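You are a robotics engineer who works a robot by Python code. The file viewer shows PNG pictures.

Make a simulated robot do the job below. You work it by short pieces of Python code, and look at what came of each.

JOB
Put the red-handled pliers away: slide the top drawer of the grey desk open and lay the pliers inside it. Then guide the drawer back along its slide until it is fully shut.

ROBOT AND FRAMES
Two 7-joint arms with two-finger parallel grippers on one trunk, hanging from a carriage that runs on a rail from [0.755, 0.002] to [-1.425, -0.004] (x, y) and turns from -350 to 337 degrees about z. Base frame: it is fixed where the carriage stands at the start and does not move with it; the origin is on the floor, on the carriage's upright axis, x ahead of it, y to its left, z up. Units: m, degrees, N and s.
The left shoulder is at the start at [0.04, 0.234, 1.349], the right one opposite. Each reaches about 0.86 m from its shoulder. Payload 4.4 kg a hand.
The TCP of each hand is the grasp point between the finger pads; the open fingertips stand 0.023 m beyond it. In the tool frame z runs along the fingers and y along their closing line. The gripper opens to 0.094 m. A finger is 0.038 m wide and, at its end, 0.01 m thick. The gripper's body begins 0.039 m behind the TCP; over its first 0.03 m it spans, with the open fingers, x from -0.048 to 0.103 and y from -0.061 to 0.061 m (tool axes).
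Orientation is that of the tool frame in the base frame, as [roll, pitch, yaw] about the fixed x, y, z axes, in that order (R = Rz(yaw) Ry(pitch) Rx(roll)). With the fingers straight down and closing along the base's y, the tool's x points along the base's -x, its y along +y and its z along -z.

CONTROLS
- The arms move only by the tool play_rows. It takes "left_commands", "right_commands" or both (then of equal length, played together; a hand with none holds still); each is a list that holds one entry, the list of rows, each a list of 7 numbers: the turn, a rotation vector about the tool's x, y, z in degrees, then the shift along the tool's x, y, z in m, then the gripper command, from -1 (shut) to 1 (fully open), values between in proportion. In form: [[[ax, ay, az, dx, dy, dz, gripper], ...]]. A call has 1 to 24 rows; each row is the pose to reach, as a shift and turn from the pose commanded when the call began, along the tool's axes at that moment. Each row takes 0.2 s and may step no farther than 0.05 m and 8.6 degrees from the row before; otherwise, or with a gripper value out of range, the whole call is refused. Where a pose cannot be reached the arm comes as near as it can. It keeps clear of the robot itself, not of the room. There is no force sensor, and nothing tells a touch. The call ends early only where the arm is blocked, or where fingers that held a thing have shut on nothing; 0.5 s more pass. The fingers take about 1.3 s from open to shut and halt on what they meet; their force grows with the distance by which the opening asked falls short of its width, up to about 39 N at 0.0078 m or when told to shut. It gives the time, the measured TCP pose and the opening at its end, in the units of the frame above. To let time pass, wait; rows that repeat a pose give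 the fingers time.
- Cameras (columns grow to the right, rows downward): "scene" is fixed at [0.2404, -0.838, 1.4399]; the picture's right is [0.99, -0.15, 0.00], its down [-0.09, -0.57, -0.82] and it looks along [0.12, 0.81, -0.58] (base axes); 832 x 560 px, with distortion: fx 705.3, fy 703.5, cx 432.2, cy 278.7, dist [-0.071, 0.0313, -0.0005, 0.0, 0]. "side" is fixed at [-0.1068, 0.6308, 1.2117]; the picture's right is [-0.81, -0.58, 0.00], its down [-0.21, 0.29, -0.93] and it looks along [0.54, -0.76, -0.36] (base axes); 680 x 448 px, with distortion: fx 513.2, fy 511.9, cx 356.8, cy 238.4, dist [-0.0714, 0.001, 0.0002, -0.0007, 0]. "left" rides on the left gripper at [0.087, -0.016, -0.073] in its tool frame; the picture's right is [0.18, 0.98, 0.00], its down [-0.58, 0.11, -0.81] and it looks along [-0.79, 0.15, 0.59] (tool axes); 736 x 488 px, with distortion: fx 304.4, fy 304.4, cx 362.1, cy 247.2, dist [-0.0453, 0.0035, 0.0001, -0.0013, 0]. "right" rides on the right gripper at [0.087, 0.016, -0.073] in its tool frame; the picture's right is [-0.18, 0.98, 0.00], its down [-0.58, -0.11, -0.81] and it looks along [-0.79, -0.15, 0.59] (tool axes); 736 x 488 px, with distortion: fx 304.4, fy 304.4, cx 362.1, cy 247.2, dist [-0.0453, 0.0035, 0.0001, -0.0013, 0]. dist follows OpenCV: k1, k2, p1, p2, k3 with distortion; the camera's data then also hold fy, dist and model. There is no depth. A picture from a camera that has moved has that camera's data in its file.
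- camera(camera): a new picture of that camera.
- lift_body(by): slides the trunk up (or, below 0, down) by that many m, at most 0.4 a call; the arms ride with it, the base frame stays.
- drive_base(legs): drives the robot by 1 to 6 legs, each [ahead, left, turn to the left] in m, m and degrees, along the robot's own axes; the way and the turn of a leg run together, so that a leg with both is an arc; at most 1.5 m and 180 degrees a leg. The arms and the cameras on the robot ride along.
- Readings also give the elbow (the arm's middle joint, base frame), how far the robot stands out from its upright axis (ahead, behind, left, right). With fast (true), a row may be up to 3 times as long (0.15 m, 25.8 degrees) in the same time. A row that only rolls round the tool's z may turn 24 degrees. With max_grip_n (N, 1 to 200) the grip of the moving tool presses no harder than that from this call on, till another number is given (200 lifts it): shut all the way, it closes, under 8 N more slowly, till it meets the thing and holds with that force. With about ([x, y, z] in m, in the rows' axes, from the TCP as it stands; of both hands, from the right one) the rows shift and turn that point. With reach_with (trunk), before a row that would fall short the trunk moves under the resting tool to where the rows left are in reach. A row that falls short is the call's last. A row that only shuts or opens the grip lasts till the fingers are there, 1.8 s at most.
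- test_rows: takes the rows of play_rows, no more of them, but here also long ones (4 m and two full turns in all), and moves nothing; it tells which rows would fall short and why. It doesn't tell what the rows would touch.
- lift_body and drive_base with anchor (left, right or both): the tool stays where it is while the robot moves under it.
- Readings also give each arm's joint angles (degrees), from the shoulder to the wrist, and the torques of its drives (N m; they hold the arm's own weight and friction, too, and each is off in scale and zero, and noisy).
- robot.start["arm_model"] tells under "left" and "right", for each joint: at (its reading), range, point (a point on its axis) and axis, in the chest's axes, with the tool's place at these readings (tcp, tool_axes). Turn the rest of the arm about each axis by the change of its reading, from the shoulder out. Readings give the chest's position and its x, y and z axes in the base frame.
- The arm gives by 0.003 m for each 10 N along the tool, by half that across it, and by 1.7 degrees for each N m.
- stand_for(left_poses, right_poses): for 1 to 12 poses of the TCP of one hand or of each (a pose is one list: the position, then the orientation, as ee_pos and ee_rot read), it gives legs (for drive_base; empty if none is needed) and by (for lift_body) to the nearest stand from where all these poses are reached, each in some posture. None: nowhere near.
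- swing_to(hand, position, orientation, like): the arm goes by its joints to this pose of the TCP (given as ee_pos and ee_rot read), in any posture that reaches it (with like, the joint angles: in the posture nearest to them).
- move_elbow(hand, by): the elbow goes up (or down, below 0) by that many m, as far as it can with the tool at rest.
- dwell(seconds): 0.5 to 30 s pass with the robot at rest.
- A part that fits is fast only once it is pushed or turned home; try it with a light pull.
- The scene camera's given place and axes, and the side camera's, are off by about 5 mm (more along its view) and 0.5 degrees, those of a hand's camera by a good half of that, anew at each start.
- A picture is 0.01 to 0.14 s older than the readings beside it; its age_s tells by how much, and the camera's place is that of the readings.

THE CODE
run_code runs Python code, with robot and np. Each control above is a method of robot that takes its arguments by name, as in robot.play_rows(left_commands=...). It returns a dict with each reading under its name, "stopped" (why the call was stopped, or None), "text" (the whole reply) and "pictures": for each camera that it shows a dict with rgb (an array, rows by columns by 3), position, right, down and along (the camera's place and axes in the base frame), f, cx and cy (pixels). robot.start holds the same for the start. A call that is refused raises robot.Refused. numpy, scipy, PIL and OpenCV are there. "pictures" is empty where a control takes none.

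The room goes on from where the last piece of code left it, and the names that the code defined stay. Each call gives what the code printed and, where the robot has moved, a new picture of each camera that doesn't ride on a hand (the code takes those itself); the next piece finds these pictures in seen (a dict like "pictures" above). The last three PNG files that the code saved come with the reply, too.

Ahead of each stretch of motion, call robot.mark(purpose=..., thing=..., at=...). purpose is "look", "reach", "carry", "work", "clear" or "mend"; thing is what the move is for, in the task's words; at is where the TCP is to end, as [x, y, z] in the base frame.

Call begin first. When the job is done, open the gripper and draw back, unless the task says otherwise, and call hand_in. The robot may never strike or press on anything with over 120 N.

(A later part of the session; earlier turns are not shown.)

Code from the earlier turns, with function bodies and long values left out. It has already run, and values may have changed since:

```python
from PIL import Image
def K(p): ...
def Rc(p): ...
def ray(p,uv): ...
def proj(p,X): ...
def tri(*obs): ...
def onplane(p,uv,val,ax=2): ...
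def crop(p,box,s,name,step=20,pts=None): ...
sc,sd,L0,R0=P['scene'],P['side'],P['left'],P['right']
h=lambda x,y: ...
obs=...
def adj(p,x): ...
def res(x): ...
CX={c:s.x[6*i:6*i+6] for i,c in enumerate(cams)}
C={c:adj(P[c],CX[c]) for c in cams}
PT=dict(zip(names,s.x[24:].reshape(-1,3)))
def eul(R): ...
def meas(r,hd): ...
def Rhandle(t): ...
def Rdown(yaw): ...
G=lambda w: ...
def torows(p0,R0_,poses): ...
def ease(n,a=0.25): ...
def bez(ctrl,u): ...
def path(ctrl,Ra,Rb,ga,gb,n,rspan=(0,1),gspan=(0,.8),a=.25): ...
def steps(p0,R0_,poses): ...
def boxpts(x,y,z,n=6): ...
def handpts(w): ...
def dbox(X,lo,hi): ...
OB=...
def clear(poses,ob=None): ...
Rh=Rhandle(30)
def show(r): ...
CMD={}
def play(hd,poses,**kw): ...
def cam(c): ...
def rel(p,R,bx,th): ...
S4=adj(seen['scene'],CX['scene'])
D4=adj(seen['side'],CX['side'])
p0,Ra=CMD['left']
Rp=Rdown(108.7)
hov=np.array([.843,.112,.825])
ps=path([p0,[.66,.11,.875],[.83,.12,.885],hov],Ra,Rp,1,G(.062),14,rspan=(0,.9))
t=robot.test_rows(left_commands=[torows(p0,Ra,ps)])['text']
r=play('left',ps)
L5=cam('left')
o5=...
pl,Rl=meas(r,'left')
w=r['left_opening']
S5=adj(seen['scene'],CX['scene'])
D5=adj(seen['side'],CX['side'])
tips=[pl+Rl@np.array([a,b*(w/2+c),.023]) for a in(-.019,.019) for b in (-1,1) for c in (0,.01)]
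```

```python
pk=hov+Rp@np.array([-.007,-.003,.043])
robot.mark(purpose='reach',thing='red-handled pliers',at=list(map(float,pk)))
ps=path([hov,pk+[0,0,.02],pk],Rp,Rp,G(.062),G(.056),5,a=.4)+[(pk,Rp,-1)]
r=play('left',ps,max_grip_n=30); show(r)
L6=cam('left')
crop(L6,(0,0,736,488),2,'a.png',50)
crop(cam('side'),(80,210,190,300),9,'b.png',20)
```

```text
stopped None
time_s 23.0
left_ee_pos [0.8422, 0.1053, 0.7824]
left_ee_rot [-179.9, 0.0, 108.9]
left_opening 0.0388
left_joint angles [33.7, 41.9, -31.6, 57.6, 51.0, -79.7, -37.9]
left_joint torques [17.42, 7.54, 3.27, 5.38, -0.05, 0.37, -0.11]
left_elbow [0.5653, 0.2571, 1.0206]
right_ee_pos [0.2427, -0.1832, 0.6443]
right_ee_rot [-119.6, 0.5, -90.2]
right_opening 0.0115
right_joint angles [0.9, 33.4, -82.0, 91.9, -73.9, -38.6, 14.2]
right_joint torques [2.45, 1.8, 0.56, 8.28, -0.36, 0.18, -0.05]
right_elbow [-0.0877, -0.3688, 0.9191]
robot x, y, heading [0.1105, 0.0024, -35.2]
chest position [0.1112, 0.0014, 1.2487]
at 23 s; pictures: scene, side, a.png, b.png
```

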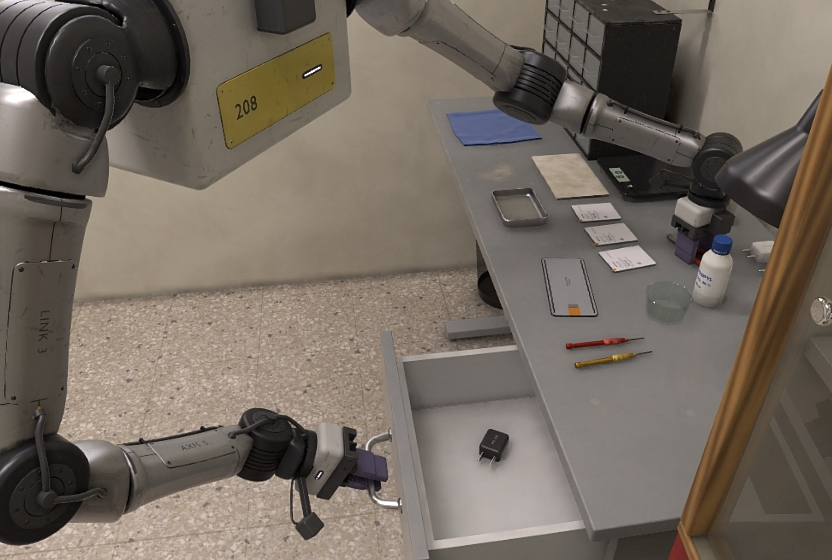

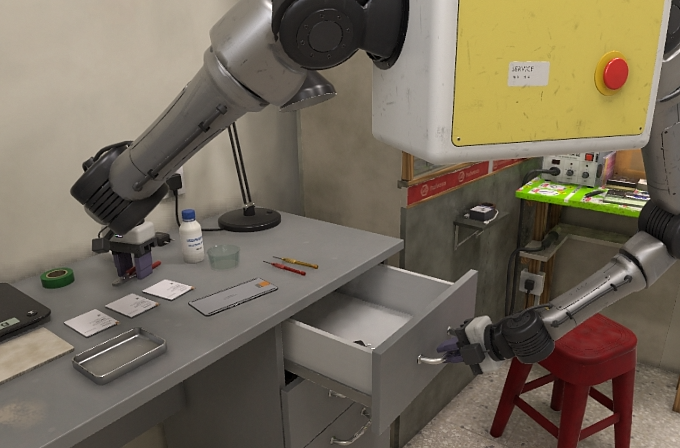

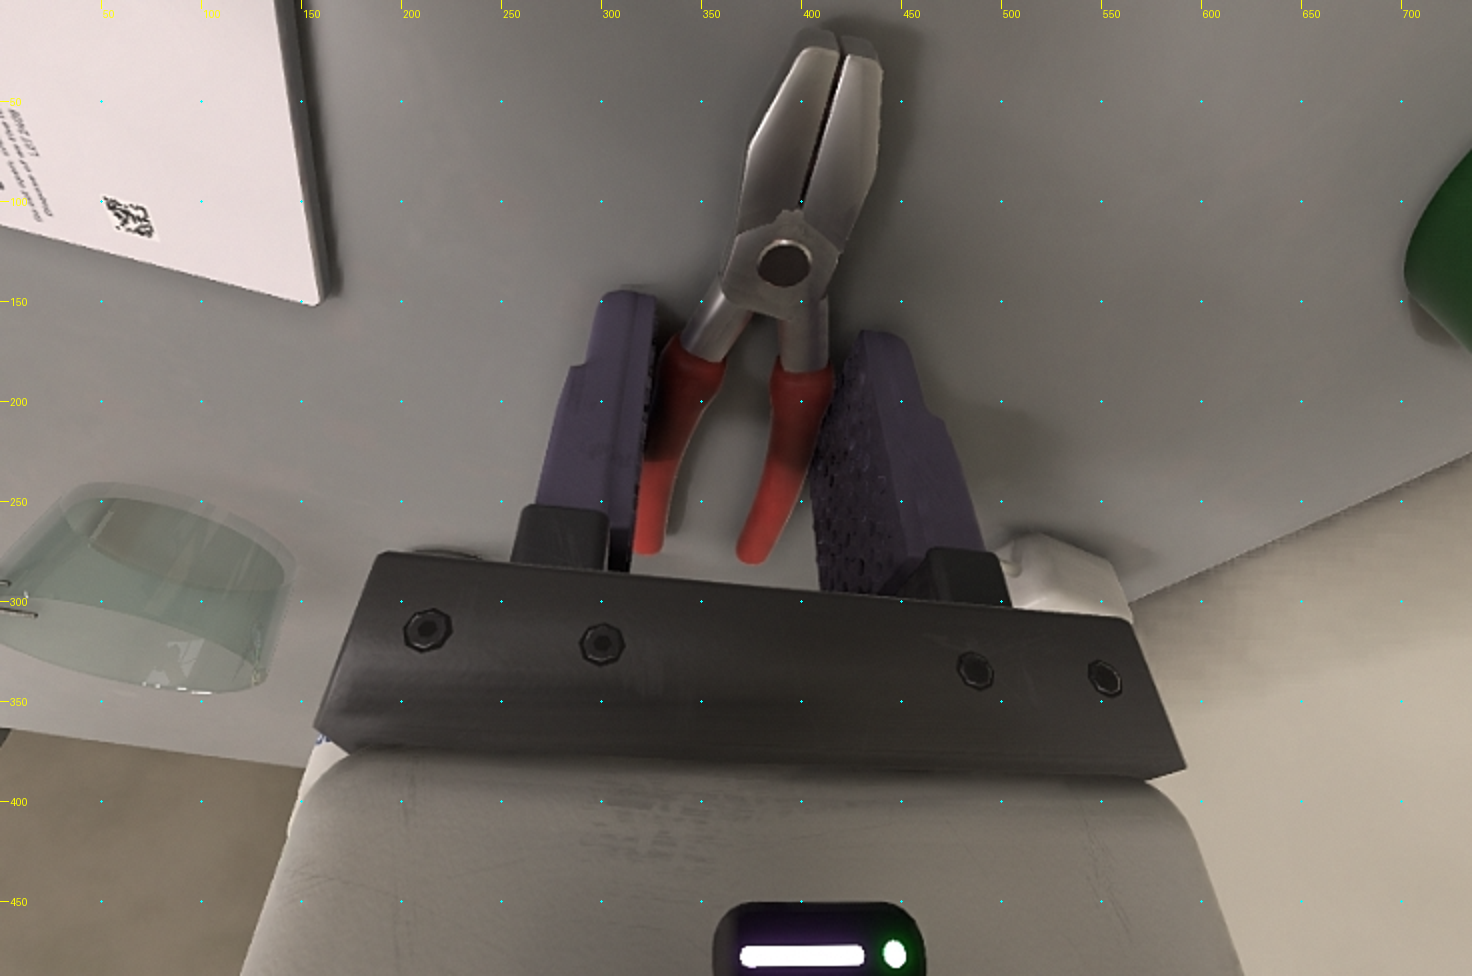

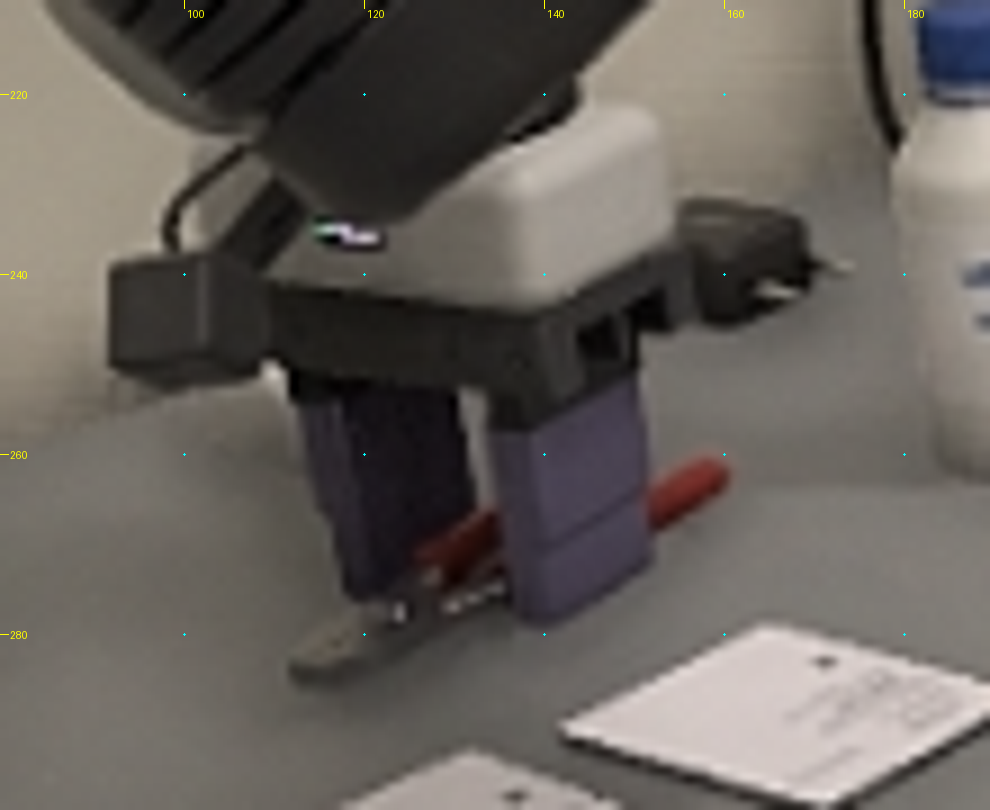

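```python
_hp=handpts
def handpts(w): return np.vstack([_hp(w),boxpts((-.066,.07),(-.021,.021),(.012,.026))])
OB2={k:OB[k] for k in ['top','cab','bottle','dish']}
OB2.update(lamp=([.58,-.36,1.06],[.8,-.17,1.25]),panel=([.282,-.387,.55],[.302,.021,.728]),wf=([.30,-.355,.57],[.316,-.01,.696]),wr=([.30,-.355,.57],[.7,-.342,.696]),wl=([.30,-.022,.57],[.7,-.01,.696]),chg=([.407,-.167,.58],[.468,-.10,.615]),floor=([.3,-.35,.57],[.7,-.01,.586]))
Rd=Rdown(90); ov=np.array([.394,-.25,.77]); put=np.array([.394,-.25,.612])
ps=path([pk,[.845,.115,.93],[.55,.17,.88],[.39,-.22,.93],ov],Rp,Rd,-1,-1,22,rspan=(.2,.85),a=.35)
print(steps(pk,Rp,ps),clear(ps[2:],OB2),clear([(put+[0,0,z],Rd,G(.052)) for z in np.linspace(0,.16,9)],OB2))
print(np.array([p for p,_,_ in ps]).round(3))
print(robot.test_rows(left_commands=[torows(pk,Rp,ps+[(put,Rd,-1)])])['text'])
```

```text
(np.float64(0.043398430352803725), np.float64(1.7538000079226455)) {'top': np.float64(0.036), 'cab': np.float64(0.16), 'bottle': np.float64(0.029), 'dish': np.float64(0.046), 'lamp': np.float64(0.054), 'panel': np.float64(0.073), 'wf': np.float64(0.075), 'wr': np.float64(0.055), 'wl': np.float64(0.151), 'chg': np.float64(0.13), 'floor': np.float64(0.158)} {'top': np.float64(0.032), 'cab': np.float64(0.16), 'bottle': np.float64(0.343), 'dish': np.float64(0.242), 'lamp': np.float64(0.152), 'panel': np.float64(0.031), 'wf': np.float64(0.017), 'wr': np.float64(0.026), 'wl': np.float64(0.125), 'chg': np.float64(0.013), 'floor': np.float64(0.0)}
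[[ 0.842  0.105  0.786]
 [ 0.841  0.106  0.799]
 [ 0.834  0.108  0.819]
 [ 0.817  0.111  0.842]
 [ 0.788  0.11   0.86 ]
 [ 0.752  0.105  0.874]
 [ 0.713  0.094  0.883]
 [ 0.673  0.078  0.888]
 [ 0.635  0.057  0.891]
 [ 0.599  0.033  0.892]
 [ 0.565  0.006  0.891]
 [ 0.533 -0.024  0.889]
 [ 0.504 -0.055  0.885]
 [ 0.477 -0.089  0.879]
 [ 0.452 -0.124  0.87 ]
 [ 0.431 -0.158  0.859]
 [ 0.415 -0.19   0.844]
 [ 0.403 -0.217  0.825]
 [ 0.397 -0.235  0.805]
 [ 0.394 -0.245  0.787]
 [ 0.394 -0.249  0.774]
 [ 0.394 -0.25   0.77 ]]
every row is in reach
at 23 s; pictures: scene, side
```

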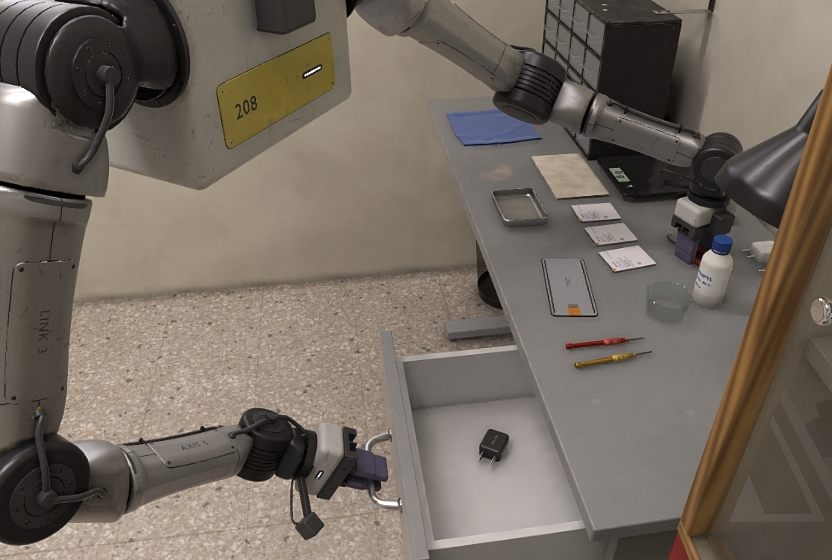

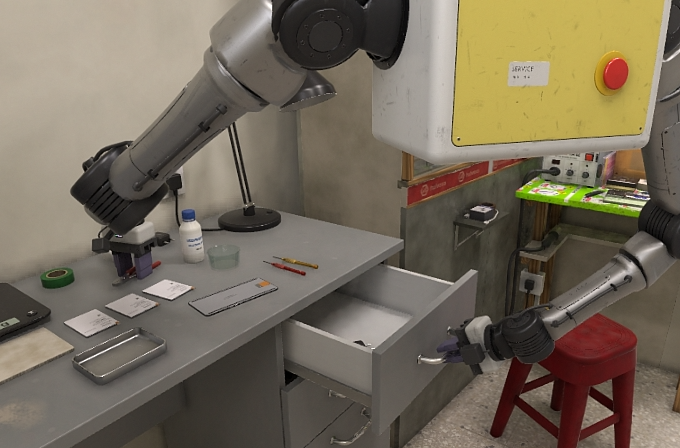

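```python
robot.mark(purpose='carry',thing='red-handled pliers',at=list(map(float,put)))
r=play('left',ps); show(r)
L7=cam('left')
crop(L7,(0,0,736,488),2,'a.png',50,proj(L7,[[.409,-.153,.5997],[.4258,-.1632,.5976],[.315,-.343,.695],[.315,-.343,.586],[.45,-.343,.695],[.45,-.343,.586],PT['corner']]))
```

```text
stopped None
time_s 27.9
left_ee_pos [0.394, -0.2471, 0.7685]
left_ee_rot [-180.0, -0.1, 89.8]
left_opening 0.0388
left_joint angles [34.2, 9.1, -74.2, 90.7, 35.3, -92.2, 17.1]
left_joint torques [14.75, -6.05, 3.36, 7.21, -0.11, -0.01, -0.13]
left_elbow [0.4731, 0.0685, 0.9431]
right_ee_pos [0.2426, -0.1832, 0.6443]
right_ee_rot [-119.6, 0.5, -90.2]
right_opening 0.0115
right_joint angles [0.9, 33.3, -82.0, 91.8, -74.0, -38.6, 14.3]
right_joint torques [2.5, 2.98, 0.51, 8.17, -0.34, 0.03, -0.04]
right_elbow [-0.0896, -0.3651, 0.9153]
robot x, y, heading [0.1105, 0.0024, -35.2]
chest position [0.111, 0.0012, 1.2491]
at 28 s; pictures: scene, side, a.png
```

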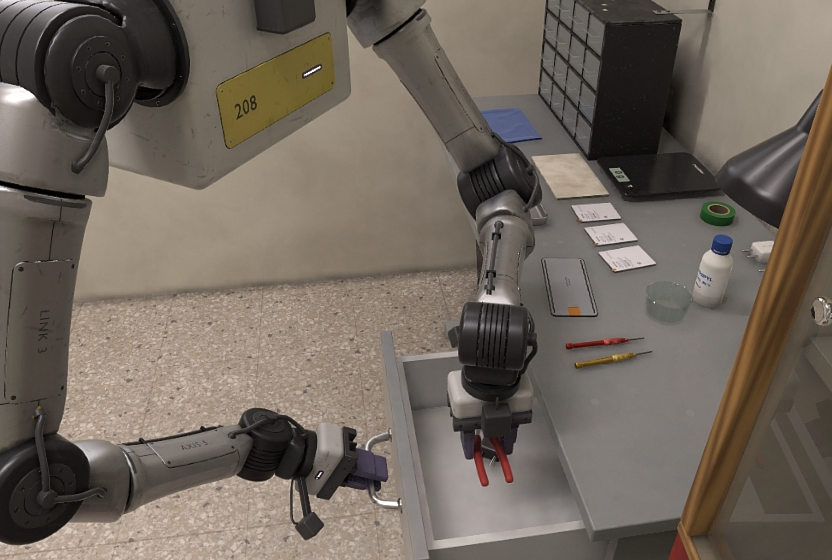

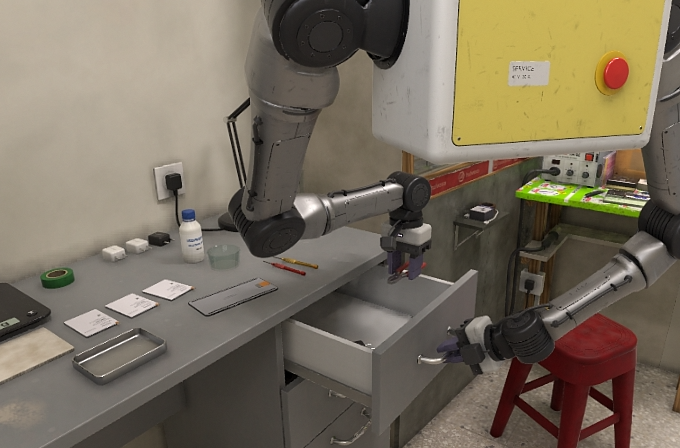

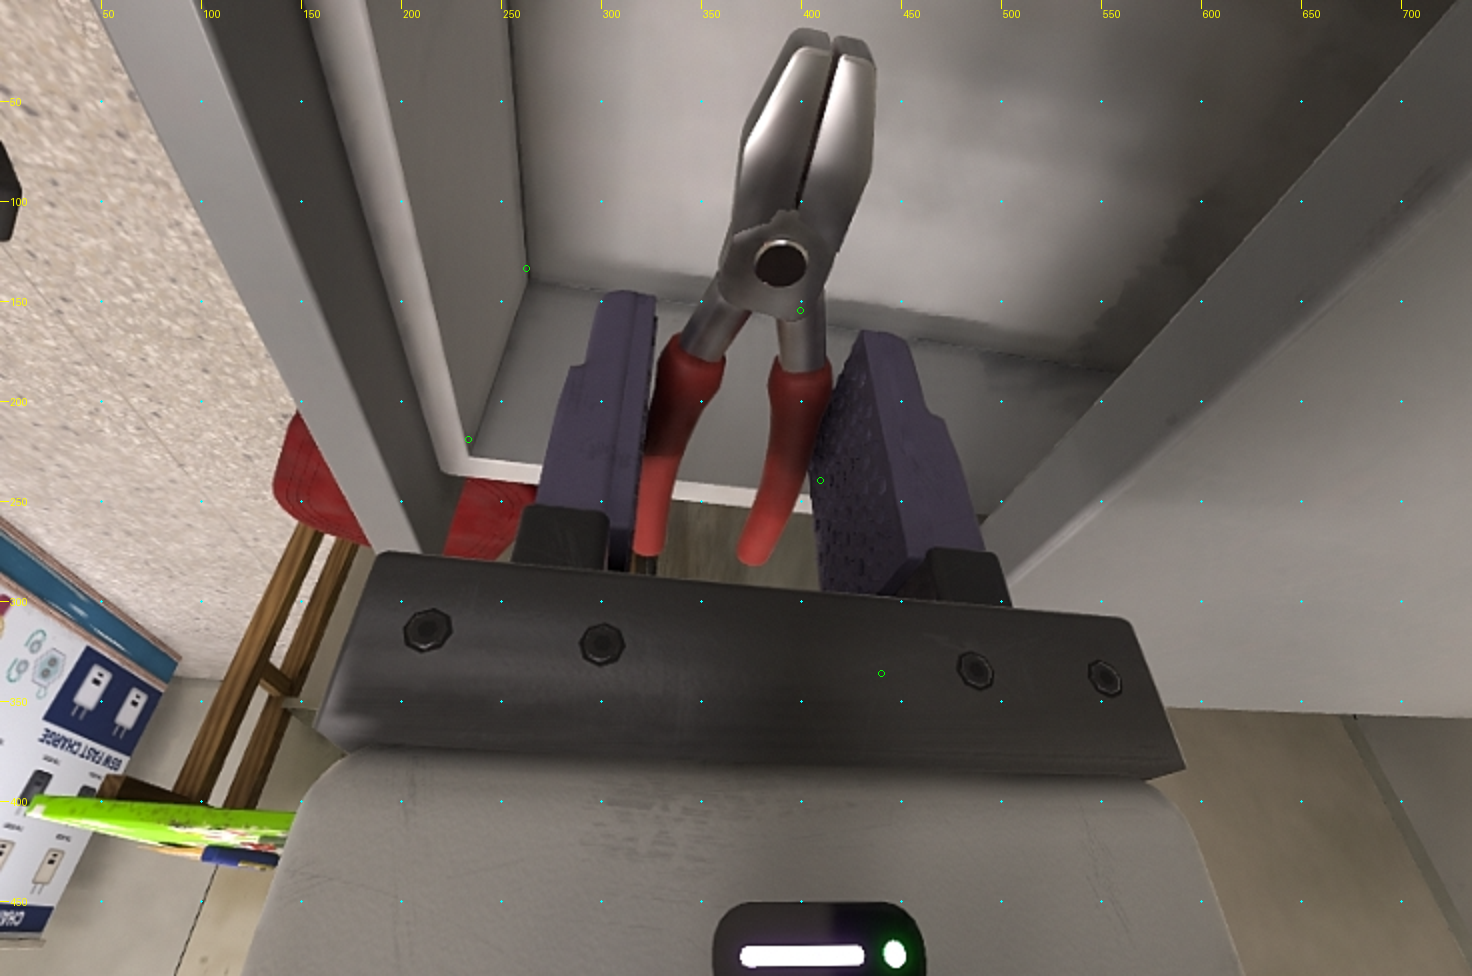

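```python
c1=onplane(L7,(233.5,228),.698); print(c1,onplane(L7,(263.5,139.5),c1[1],1))
put=np.array([.395,-.254,.613])
robot.mark(purpose='carry',thing='red-handled pliers',at=list(map(float,put)))
fr=[.04,.14,.30,.48,.65,.79,.89,.95,.985,1]
ps=[(ov+(put-ov)*f,Rd,-1) for f in fr]
r=play('left',ps); show(r)
L8=cam('left')
crop(L8,(0,0,736,488),2,'a.png',50)
crop(cam('side'),(330,230,490,380),7,'b.png',20)
```

```text
[ 0.3146 -0.3494  0.698 ] [ 0.3152 -0.3494  0.5861]
stopped None
time_s 30.2
left_ee_pos [0.395, -0.2528, 0.6133]
left_ee_rot [-180.0, 0.0, 89.8]
left_opening 0.0388
left_joint angles [28.9, 0.2, -76.7, 57.3, 30.7, -67.5, 6.9]
left_joint torques [12.1, -7.37, 1.53, 6.46, -0.08, 0.15, -0.08]
left_elbow [0.4113, 0.0348, 0.9235]
right_ee_pos [0.2426, -0.1832, 0.6443]
right_ee_rot [-119.6, 0.5, -90.2]
right_opening 0.0115
right_joint angles [0.9, 33.3, -82.0, 91.8, -74.0, -38.6, 14.3]
right_joint torques [2.05, 1.98, 0.97, 8.36, -0.45, -0.18, -0.07]
right_elbow [-0.0878, -0.3683, 0.9215]
robot x, y, heading [0.1105, 0.0024, -35.2]
chest position [0.1111, 0.0013, 1.2491]
at 30 s; pictures: scene, side, a.png, b.png
```

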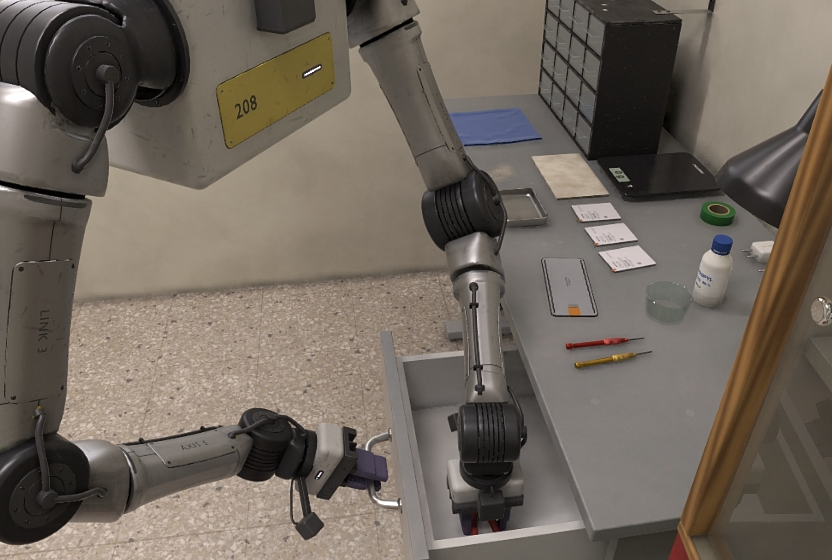

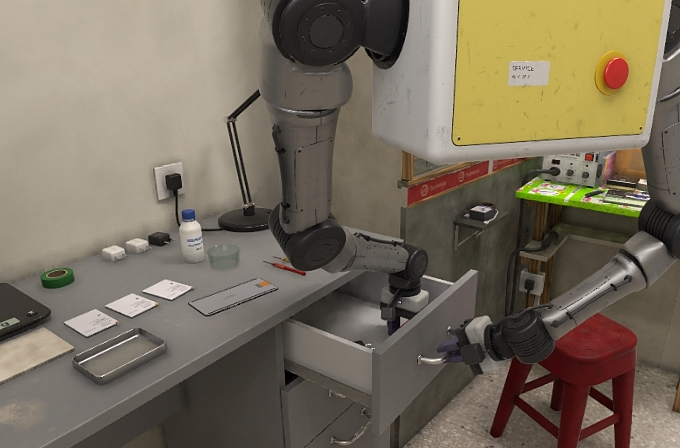

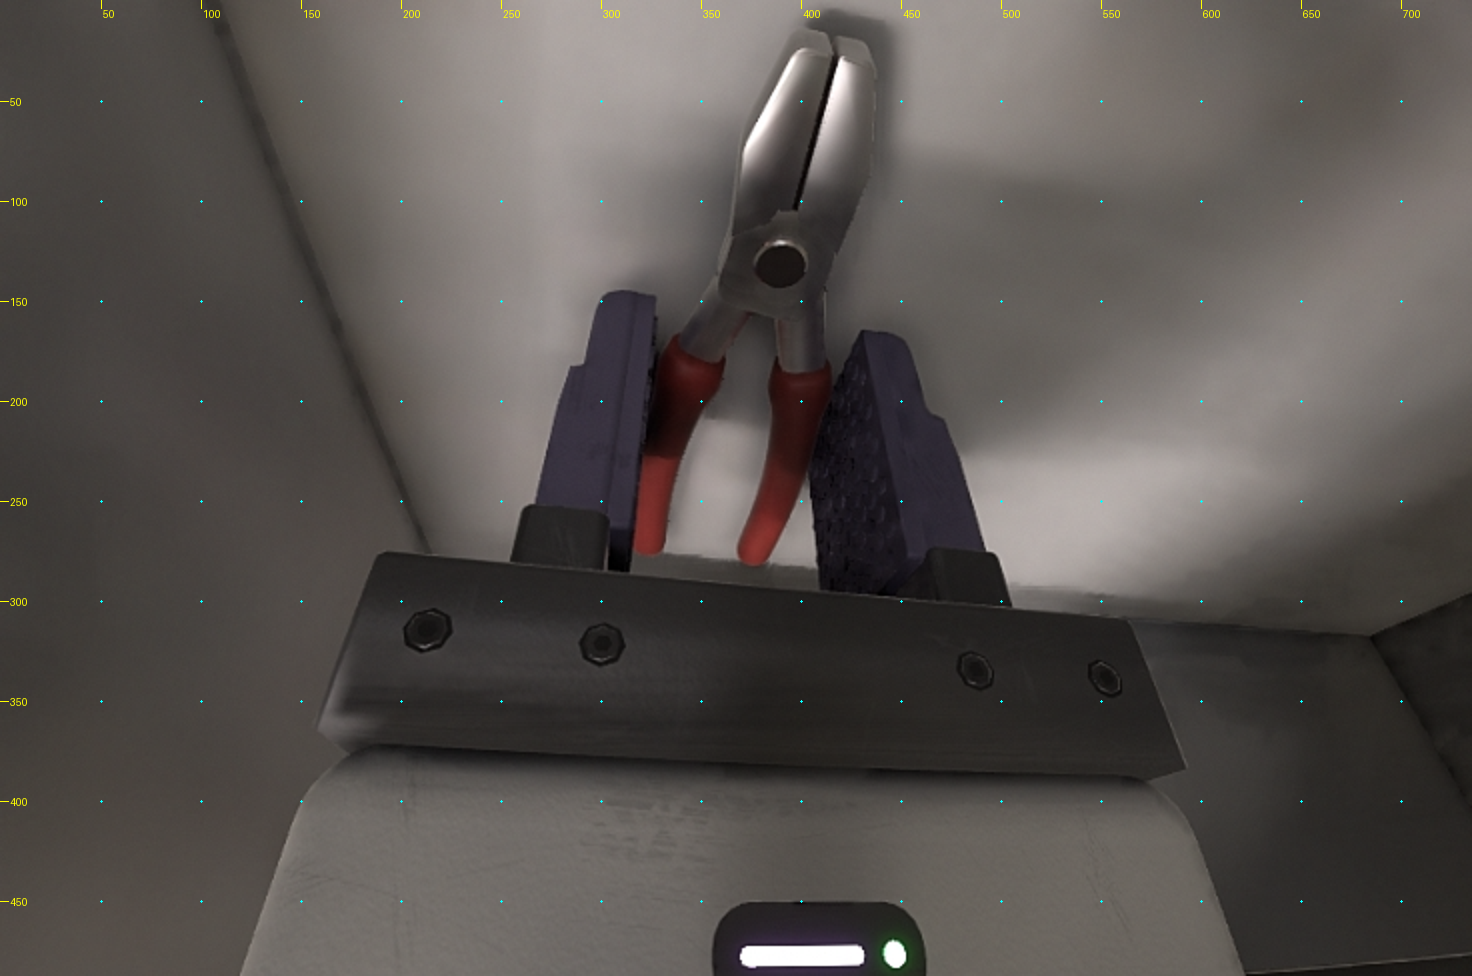

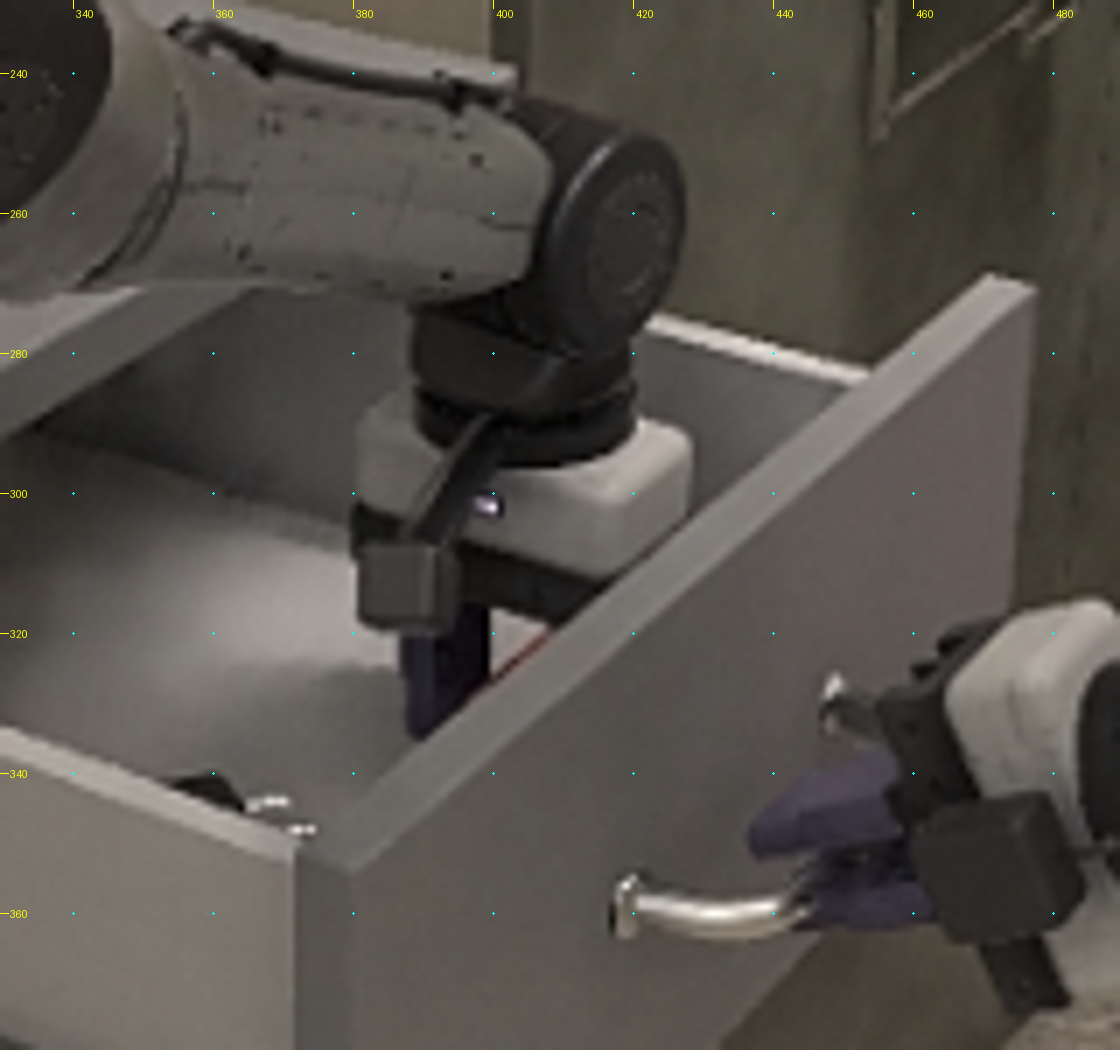

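```python
for nm,(A,B) in {'raw':(L7,L8)}.items():
  for z in [.578,.582,.586,.59]:
    print(z,'side wall y',onplane(A,(263.5,139.5),z)[1],onplane(A,(555,185),z)[1],'|',onplane(B,(345,278),z)[1],onplane(B,(620,313),z)[1],' front wall x',onplane(A,(255,20),z)[0],onplane(A,(263.5,139.5),z)[0],'|',onplane(B,(110,15),z)[0],onplane(B,(214,273),z)[0])
crop(L8,(80,0,460,300),4,'a.png',20)
crop(L7,(200,0,600,260),4,'b.png',20)
```

```text
0.578 side wall y -0.3553 -0.3541 | -0.3511 -0.3692  front wall x 0.3136 0.3133 | 0.3059 0.3074
0.582 side wall y -0.3524 -0.3512 | -0.3443 -0.3617  front wall x 0.3145 0.3143 | 0.3085 0.31
0.586 side wall y -0.3495 -0.3483 | -0.3375 -0.3543  front wall x 0.3155 0.3152 | 0.3111 0.3125
0.59 side wall y -0.3465 -0.3454 | -0.3307 -0.3468  front wall x 0.3165 0.3162 | 0.3137 0.3151
at 30 s; pictures: a.png, b.png
```

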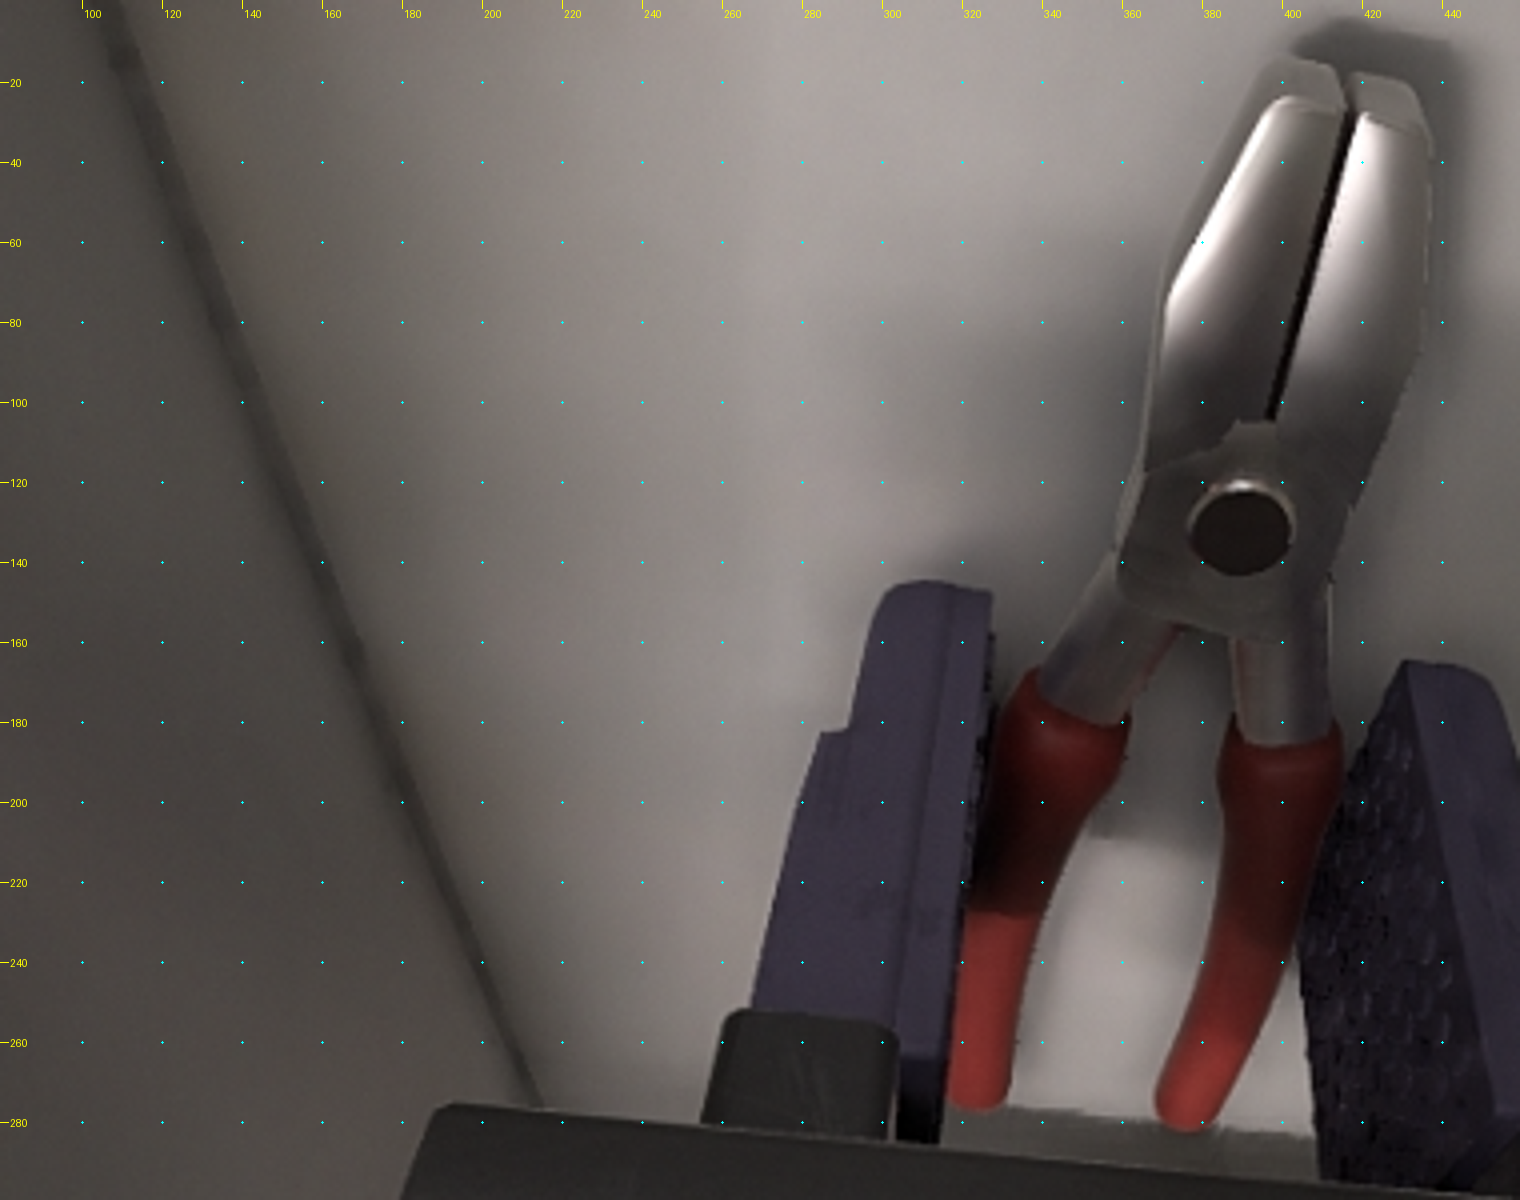

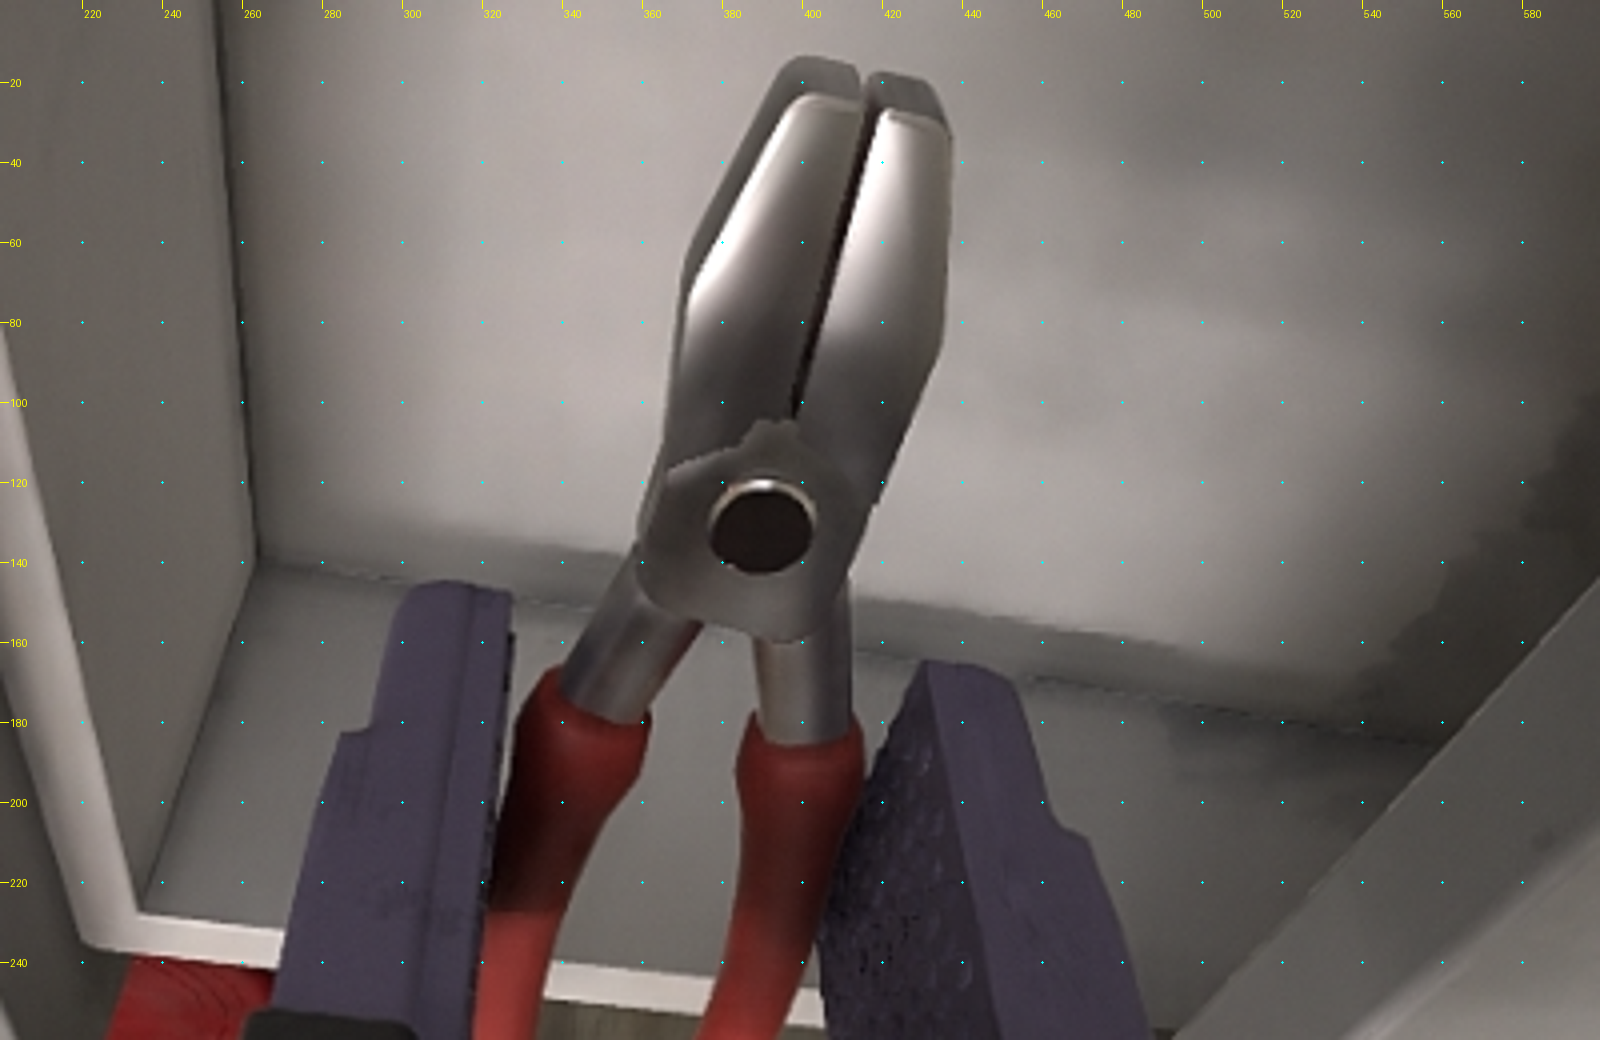

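```python
put2=put-[0,0,.002]; out=np.array([.42,-.09,.87])
robot.mark(purpose='carry',thing='red-handled pliers',at=list(map(float,put2)))
r=play('left',[(put2,Rd,-1),(put2,Rd,G(.058))]); show(r)
L9=cam('left'); crop(L9,(0,0,736,488),2,'a.png',50)
assert r['stopped'] is None and r['left_opening']>.05
handpts=_hp
robot.mark(purpose='clear',thing='red-handled pliers',at=list(map(float,out)))
ps=path([put2,put2+[0,0,.16],put2+[0,0,.26],out],Rd,Rd,G(.058),G(.058),12,a=.35)
cl=clear(ps,OB2); print(steps(put2,Rd,ps),cl); assert cl['top']>.02
r=play('left',ps); show(r)
L10=cam('left'); crop(L10,(0,0,736,488),2,'b.png',50)
```

```text
stopped None
time_s 31.4
left_ee_pos [0.3947, -0.2544, 0.6142]
left_ee_rot [-180.0, 0.0, 89.8]
left_opening 0.0572
left_joint angles [29.0, 0.0, -76.6, 57.0, 30.7, -67.5, 6.8]
left_joint torques [12.43, -5.43, 1.22, 4.53, -0.26, 0.08, -0.19]
left_elbow [0.4146, 0.0385, 0.9273]
right_ee_pos [0.2428, -0.1832, 0.6443]
right_ee_rot [-119.6, 0.5, -90.2]
right_opening 0.0115
right_joint angles [0.9, 33.3, -82.0, 91.8, -74.0, -38.6, 14.3]
right_joint torques [2.07, 3.08, 0.65, 8.09, -0.21, -0.02, -0.17]
right_elbow [-0.0885, -0.3671, 0.9195]
robot x, y, heading [0.1105, 0.0024, -35.2]
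chest position [0.1111, 0.0011, 1.2491]
(np.float64(0.040601567650806775), np.float64(6.36110936292703e-15)) {'top': np.float64(0.031), 'cab': np.float64(0.156), 'bottle': np.float64(0.303), 'dish': np.float64(0.235), 'lamp': np.float64(0.108), 'panel': np.float64(0.032), 'wf': np.float64(0.018), 'wr': np.float64(0.04), 'wl': np.float64(0.129), 'chg': np.float64(0.043), 'floor': np.float64(0.01)}
stopped None
time_s 34.2
left_ee_pos [0.4197, -0.0883, 0.8708]
left_ee_rot [180.0, 0.1, 89.8]
left_opening 0.0575
left_joint angles [34.3, 34.3, -71.7, 128.4, 44.2, -102.4, 26.0]
left_joint torques [12.09, 0.44, 3.6, 6.43, 0.02, -0.17, 0.0]
left_elbow [0.5392, 0.2133, 0.9851]
right_ee_pos [0.2427, -0.1832, 0.6444]
right_ee_rot [-119.6, 0.5, -90.1]
right_opening 0.0115
right_joint angles [0.9, 33.4, -82.0, 92.0, -73.8, -38.5, 14.2]
right_joint torques [2.09, 2.26, 0.73, 8.15, -0.17, -0.2, -0.24]
right_elbow [-0.0883, -0.3675, 0.9182]
robot x, y, heading [0.1105, 0.0024, -35.2]
chest position [0.111, 0.0012, 1.2482]
at 34 s; pictures: scene, side, a.png, b.png
```

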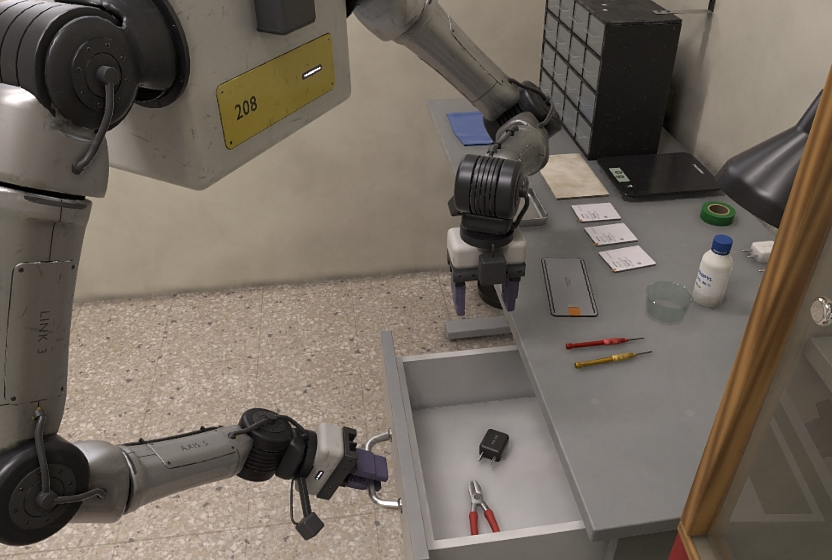

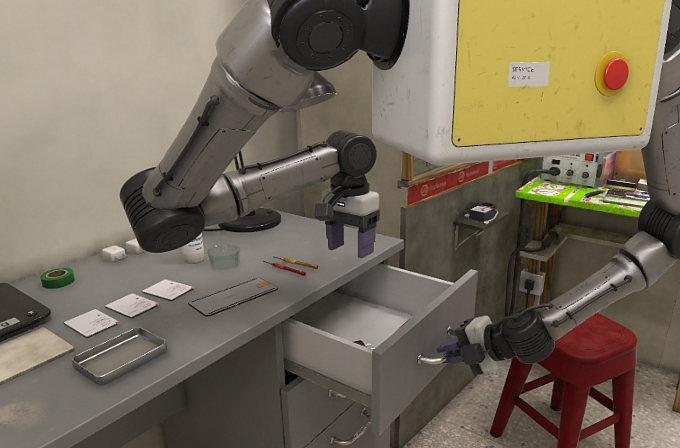

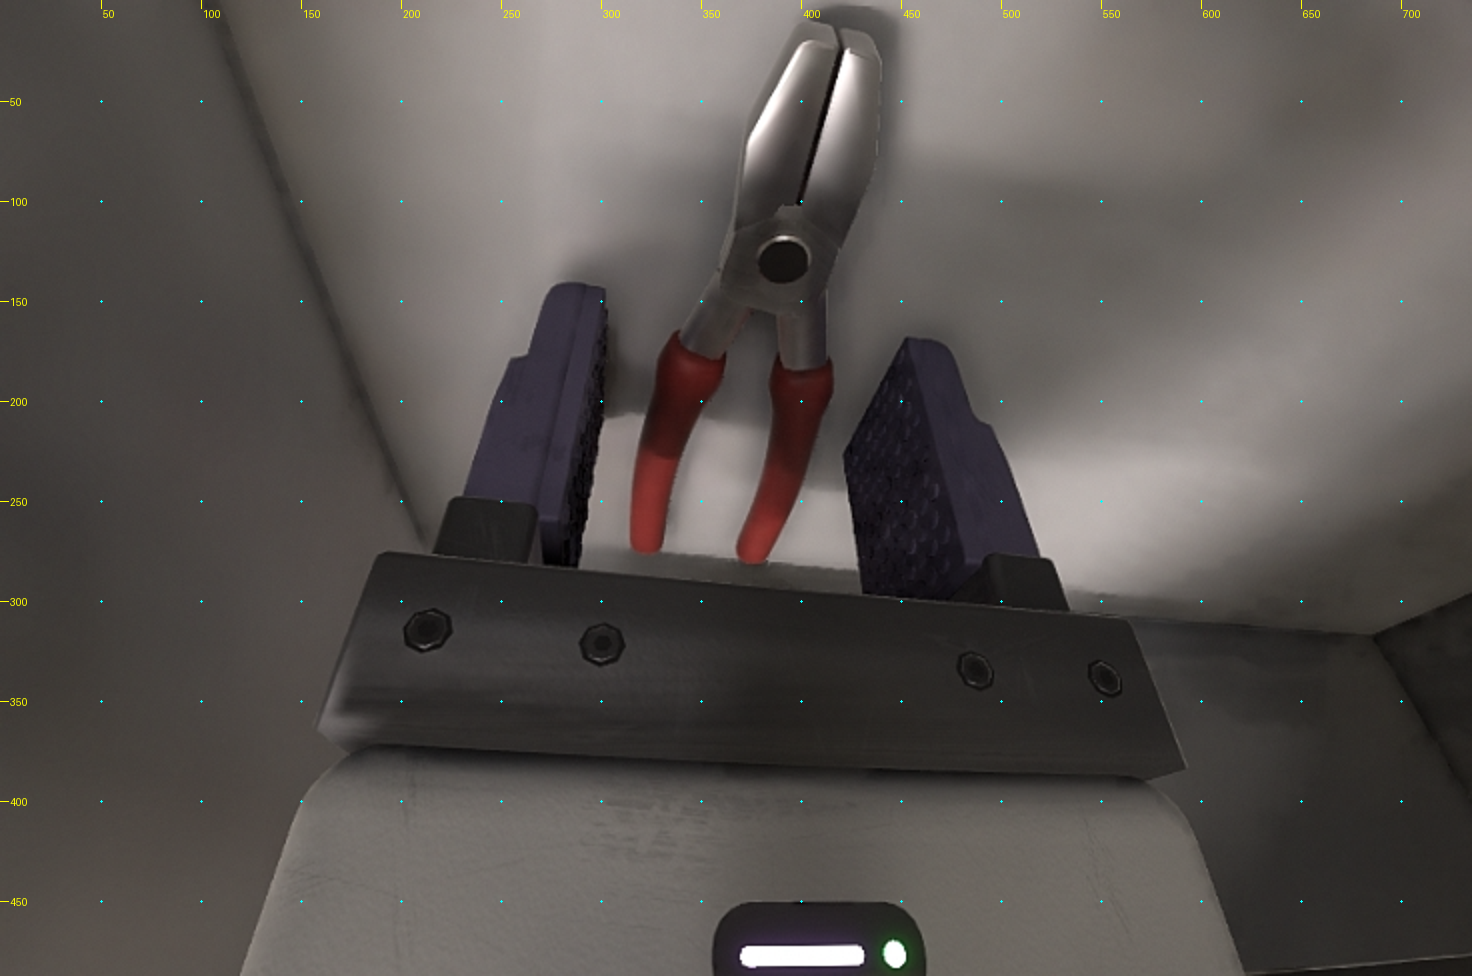

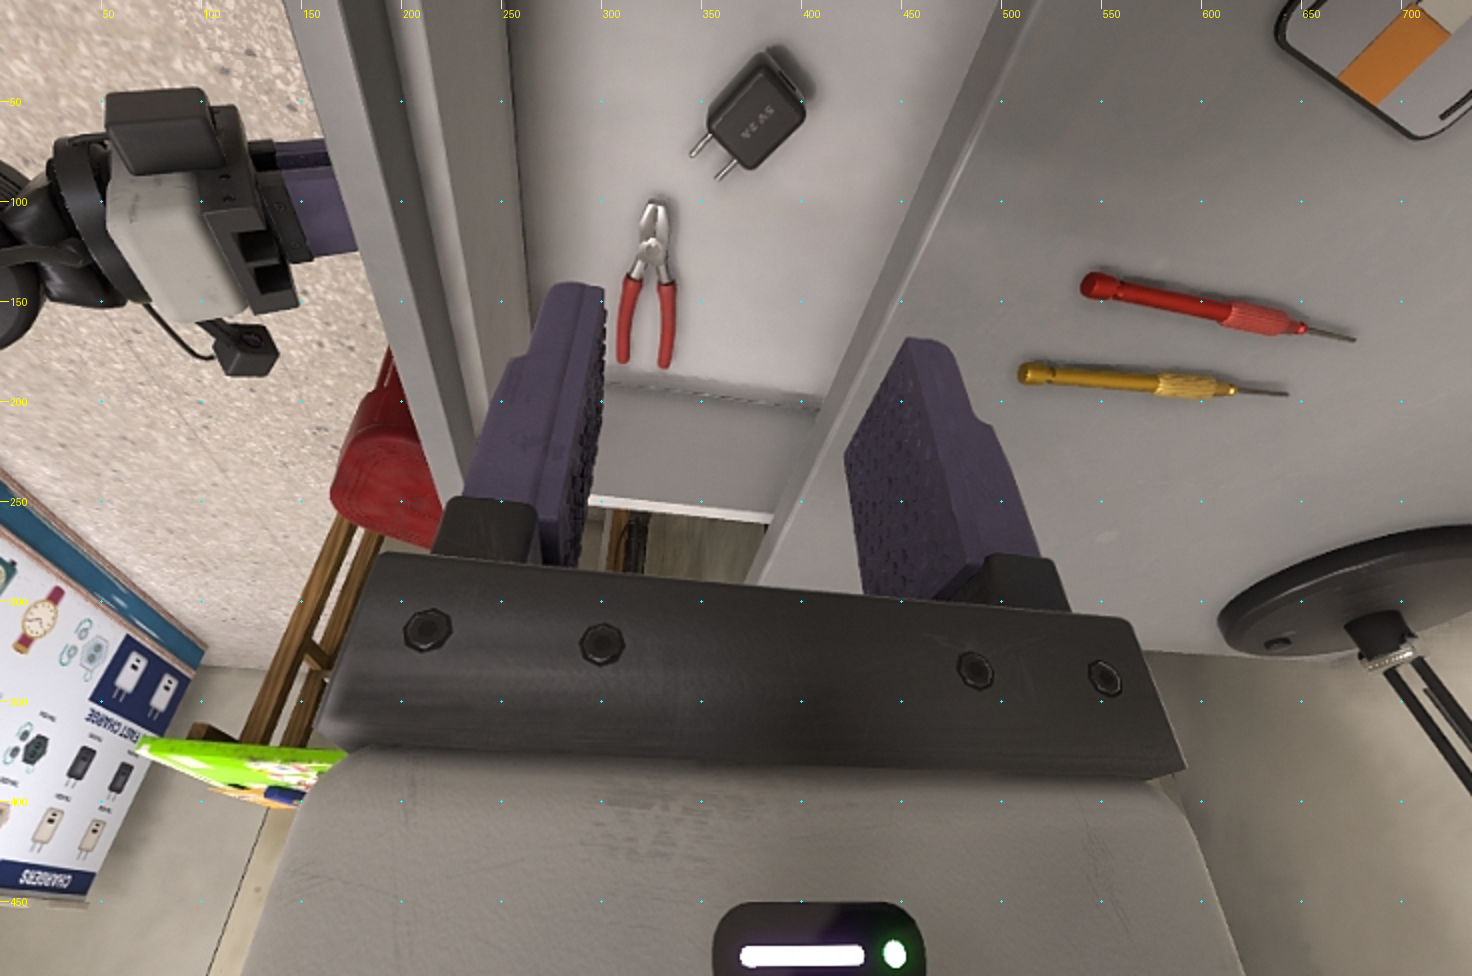

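```python
p0,_=CMD['right']; shut=np.array([.467,-.1825,.6443])
robot.mark(purpose='work',thing='top drawer of the grey desk',at=list(map(float,shut)))
n=20; u=np.arange(1,n+1)/n; fr=6*u**2-8*u**3+3*u**4
ps=[(p0+(shut-p0)*f,Rh,-1) for f in np.r_[fr[:17],1]]
t=robot.test_rows(right_commands=[torows(p0,Rh,ps)])['text']; print(t); assert 'every row' in t
r=play('right',ps); show(r)
R11=cam('right'); crop(R11,(0,0,736,488),2,'a.png',50)
D11=cam('side'); S11=cam('scene')
def pair(A,B,box,s,name):
    a=[Image.fromarray(x['rgb']).crop(box).resize(((box[2]-box[0])*s,(box[3]-box[1])*s),Image.BICUBIC) for x in (A,B)]
    Image.fromarray(np.hstack([np.array(x) for x in a])).save(name)
pair(sd,D11,(260,280,400,420),5,'b.png'); pair(sc,S11,(490,400,630,560),5,'c.png')
```

```text
every row is in reach
stopped None
time_s 38.1
left_ee_pos [0.4176, -0.0888, 0.8711]
left_ee_rot [-179.9, 0.0, 89.8]
left_opening 0.0575
left_joint angles [34.3, 34.2, -71.8, 128.2, 44.2, -102.4, 25.9]
left_joint torques [11.61, 1.25, 3.63, 6.48, -0.03, -0.03, -0.09]
left_elbow [0.5399, 0.2118, 0.9873]
right_ee_pos [0.4638, -0.1818, 0.6458]
right_ee_rot [-119.8, 0.5, -90.0]
right_opening 0.0115
right_joint angles [18.2, 11.7, -78.3, 69.4, -53.2, -28.4, 1.8]
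right_joint torques [13.91, -4.18, 5.01, 9.44, -0.69, -0.35, -0.03]
right_elbow [0.0792, -0.3216, 0.8936]
robot x, y, heading [0.1104, 0.0024, -35.2]
chest position [0.1097, 0.0014, 1.2485]
at 38 s; pictures: scene, side, a.png, b.png, c.png
```

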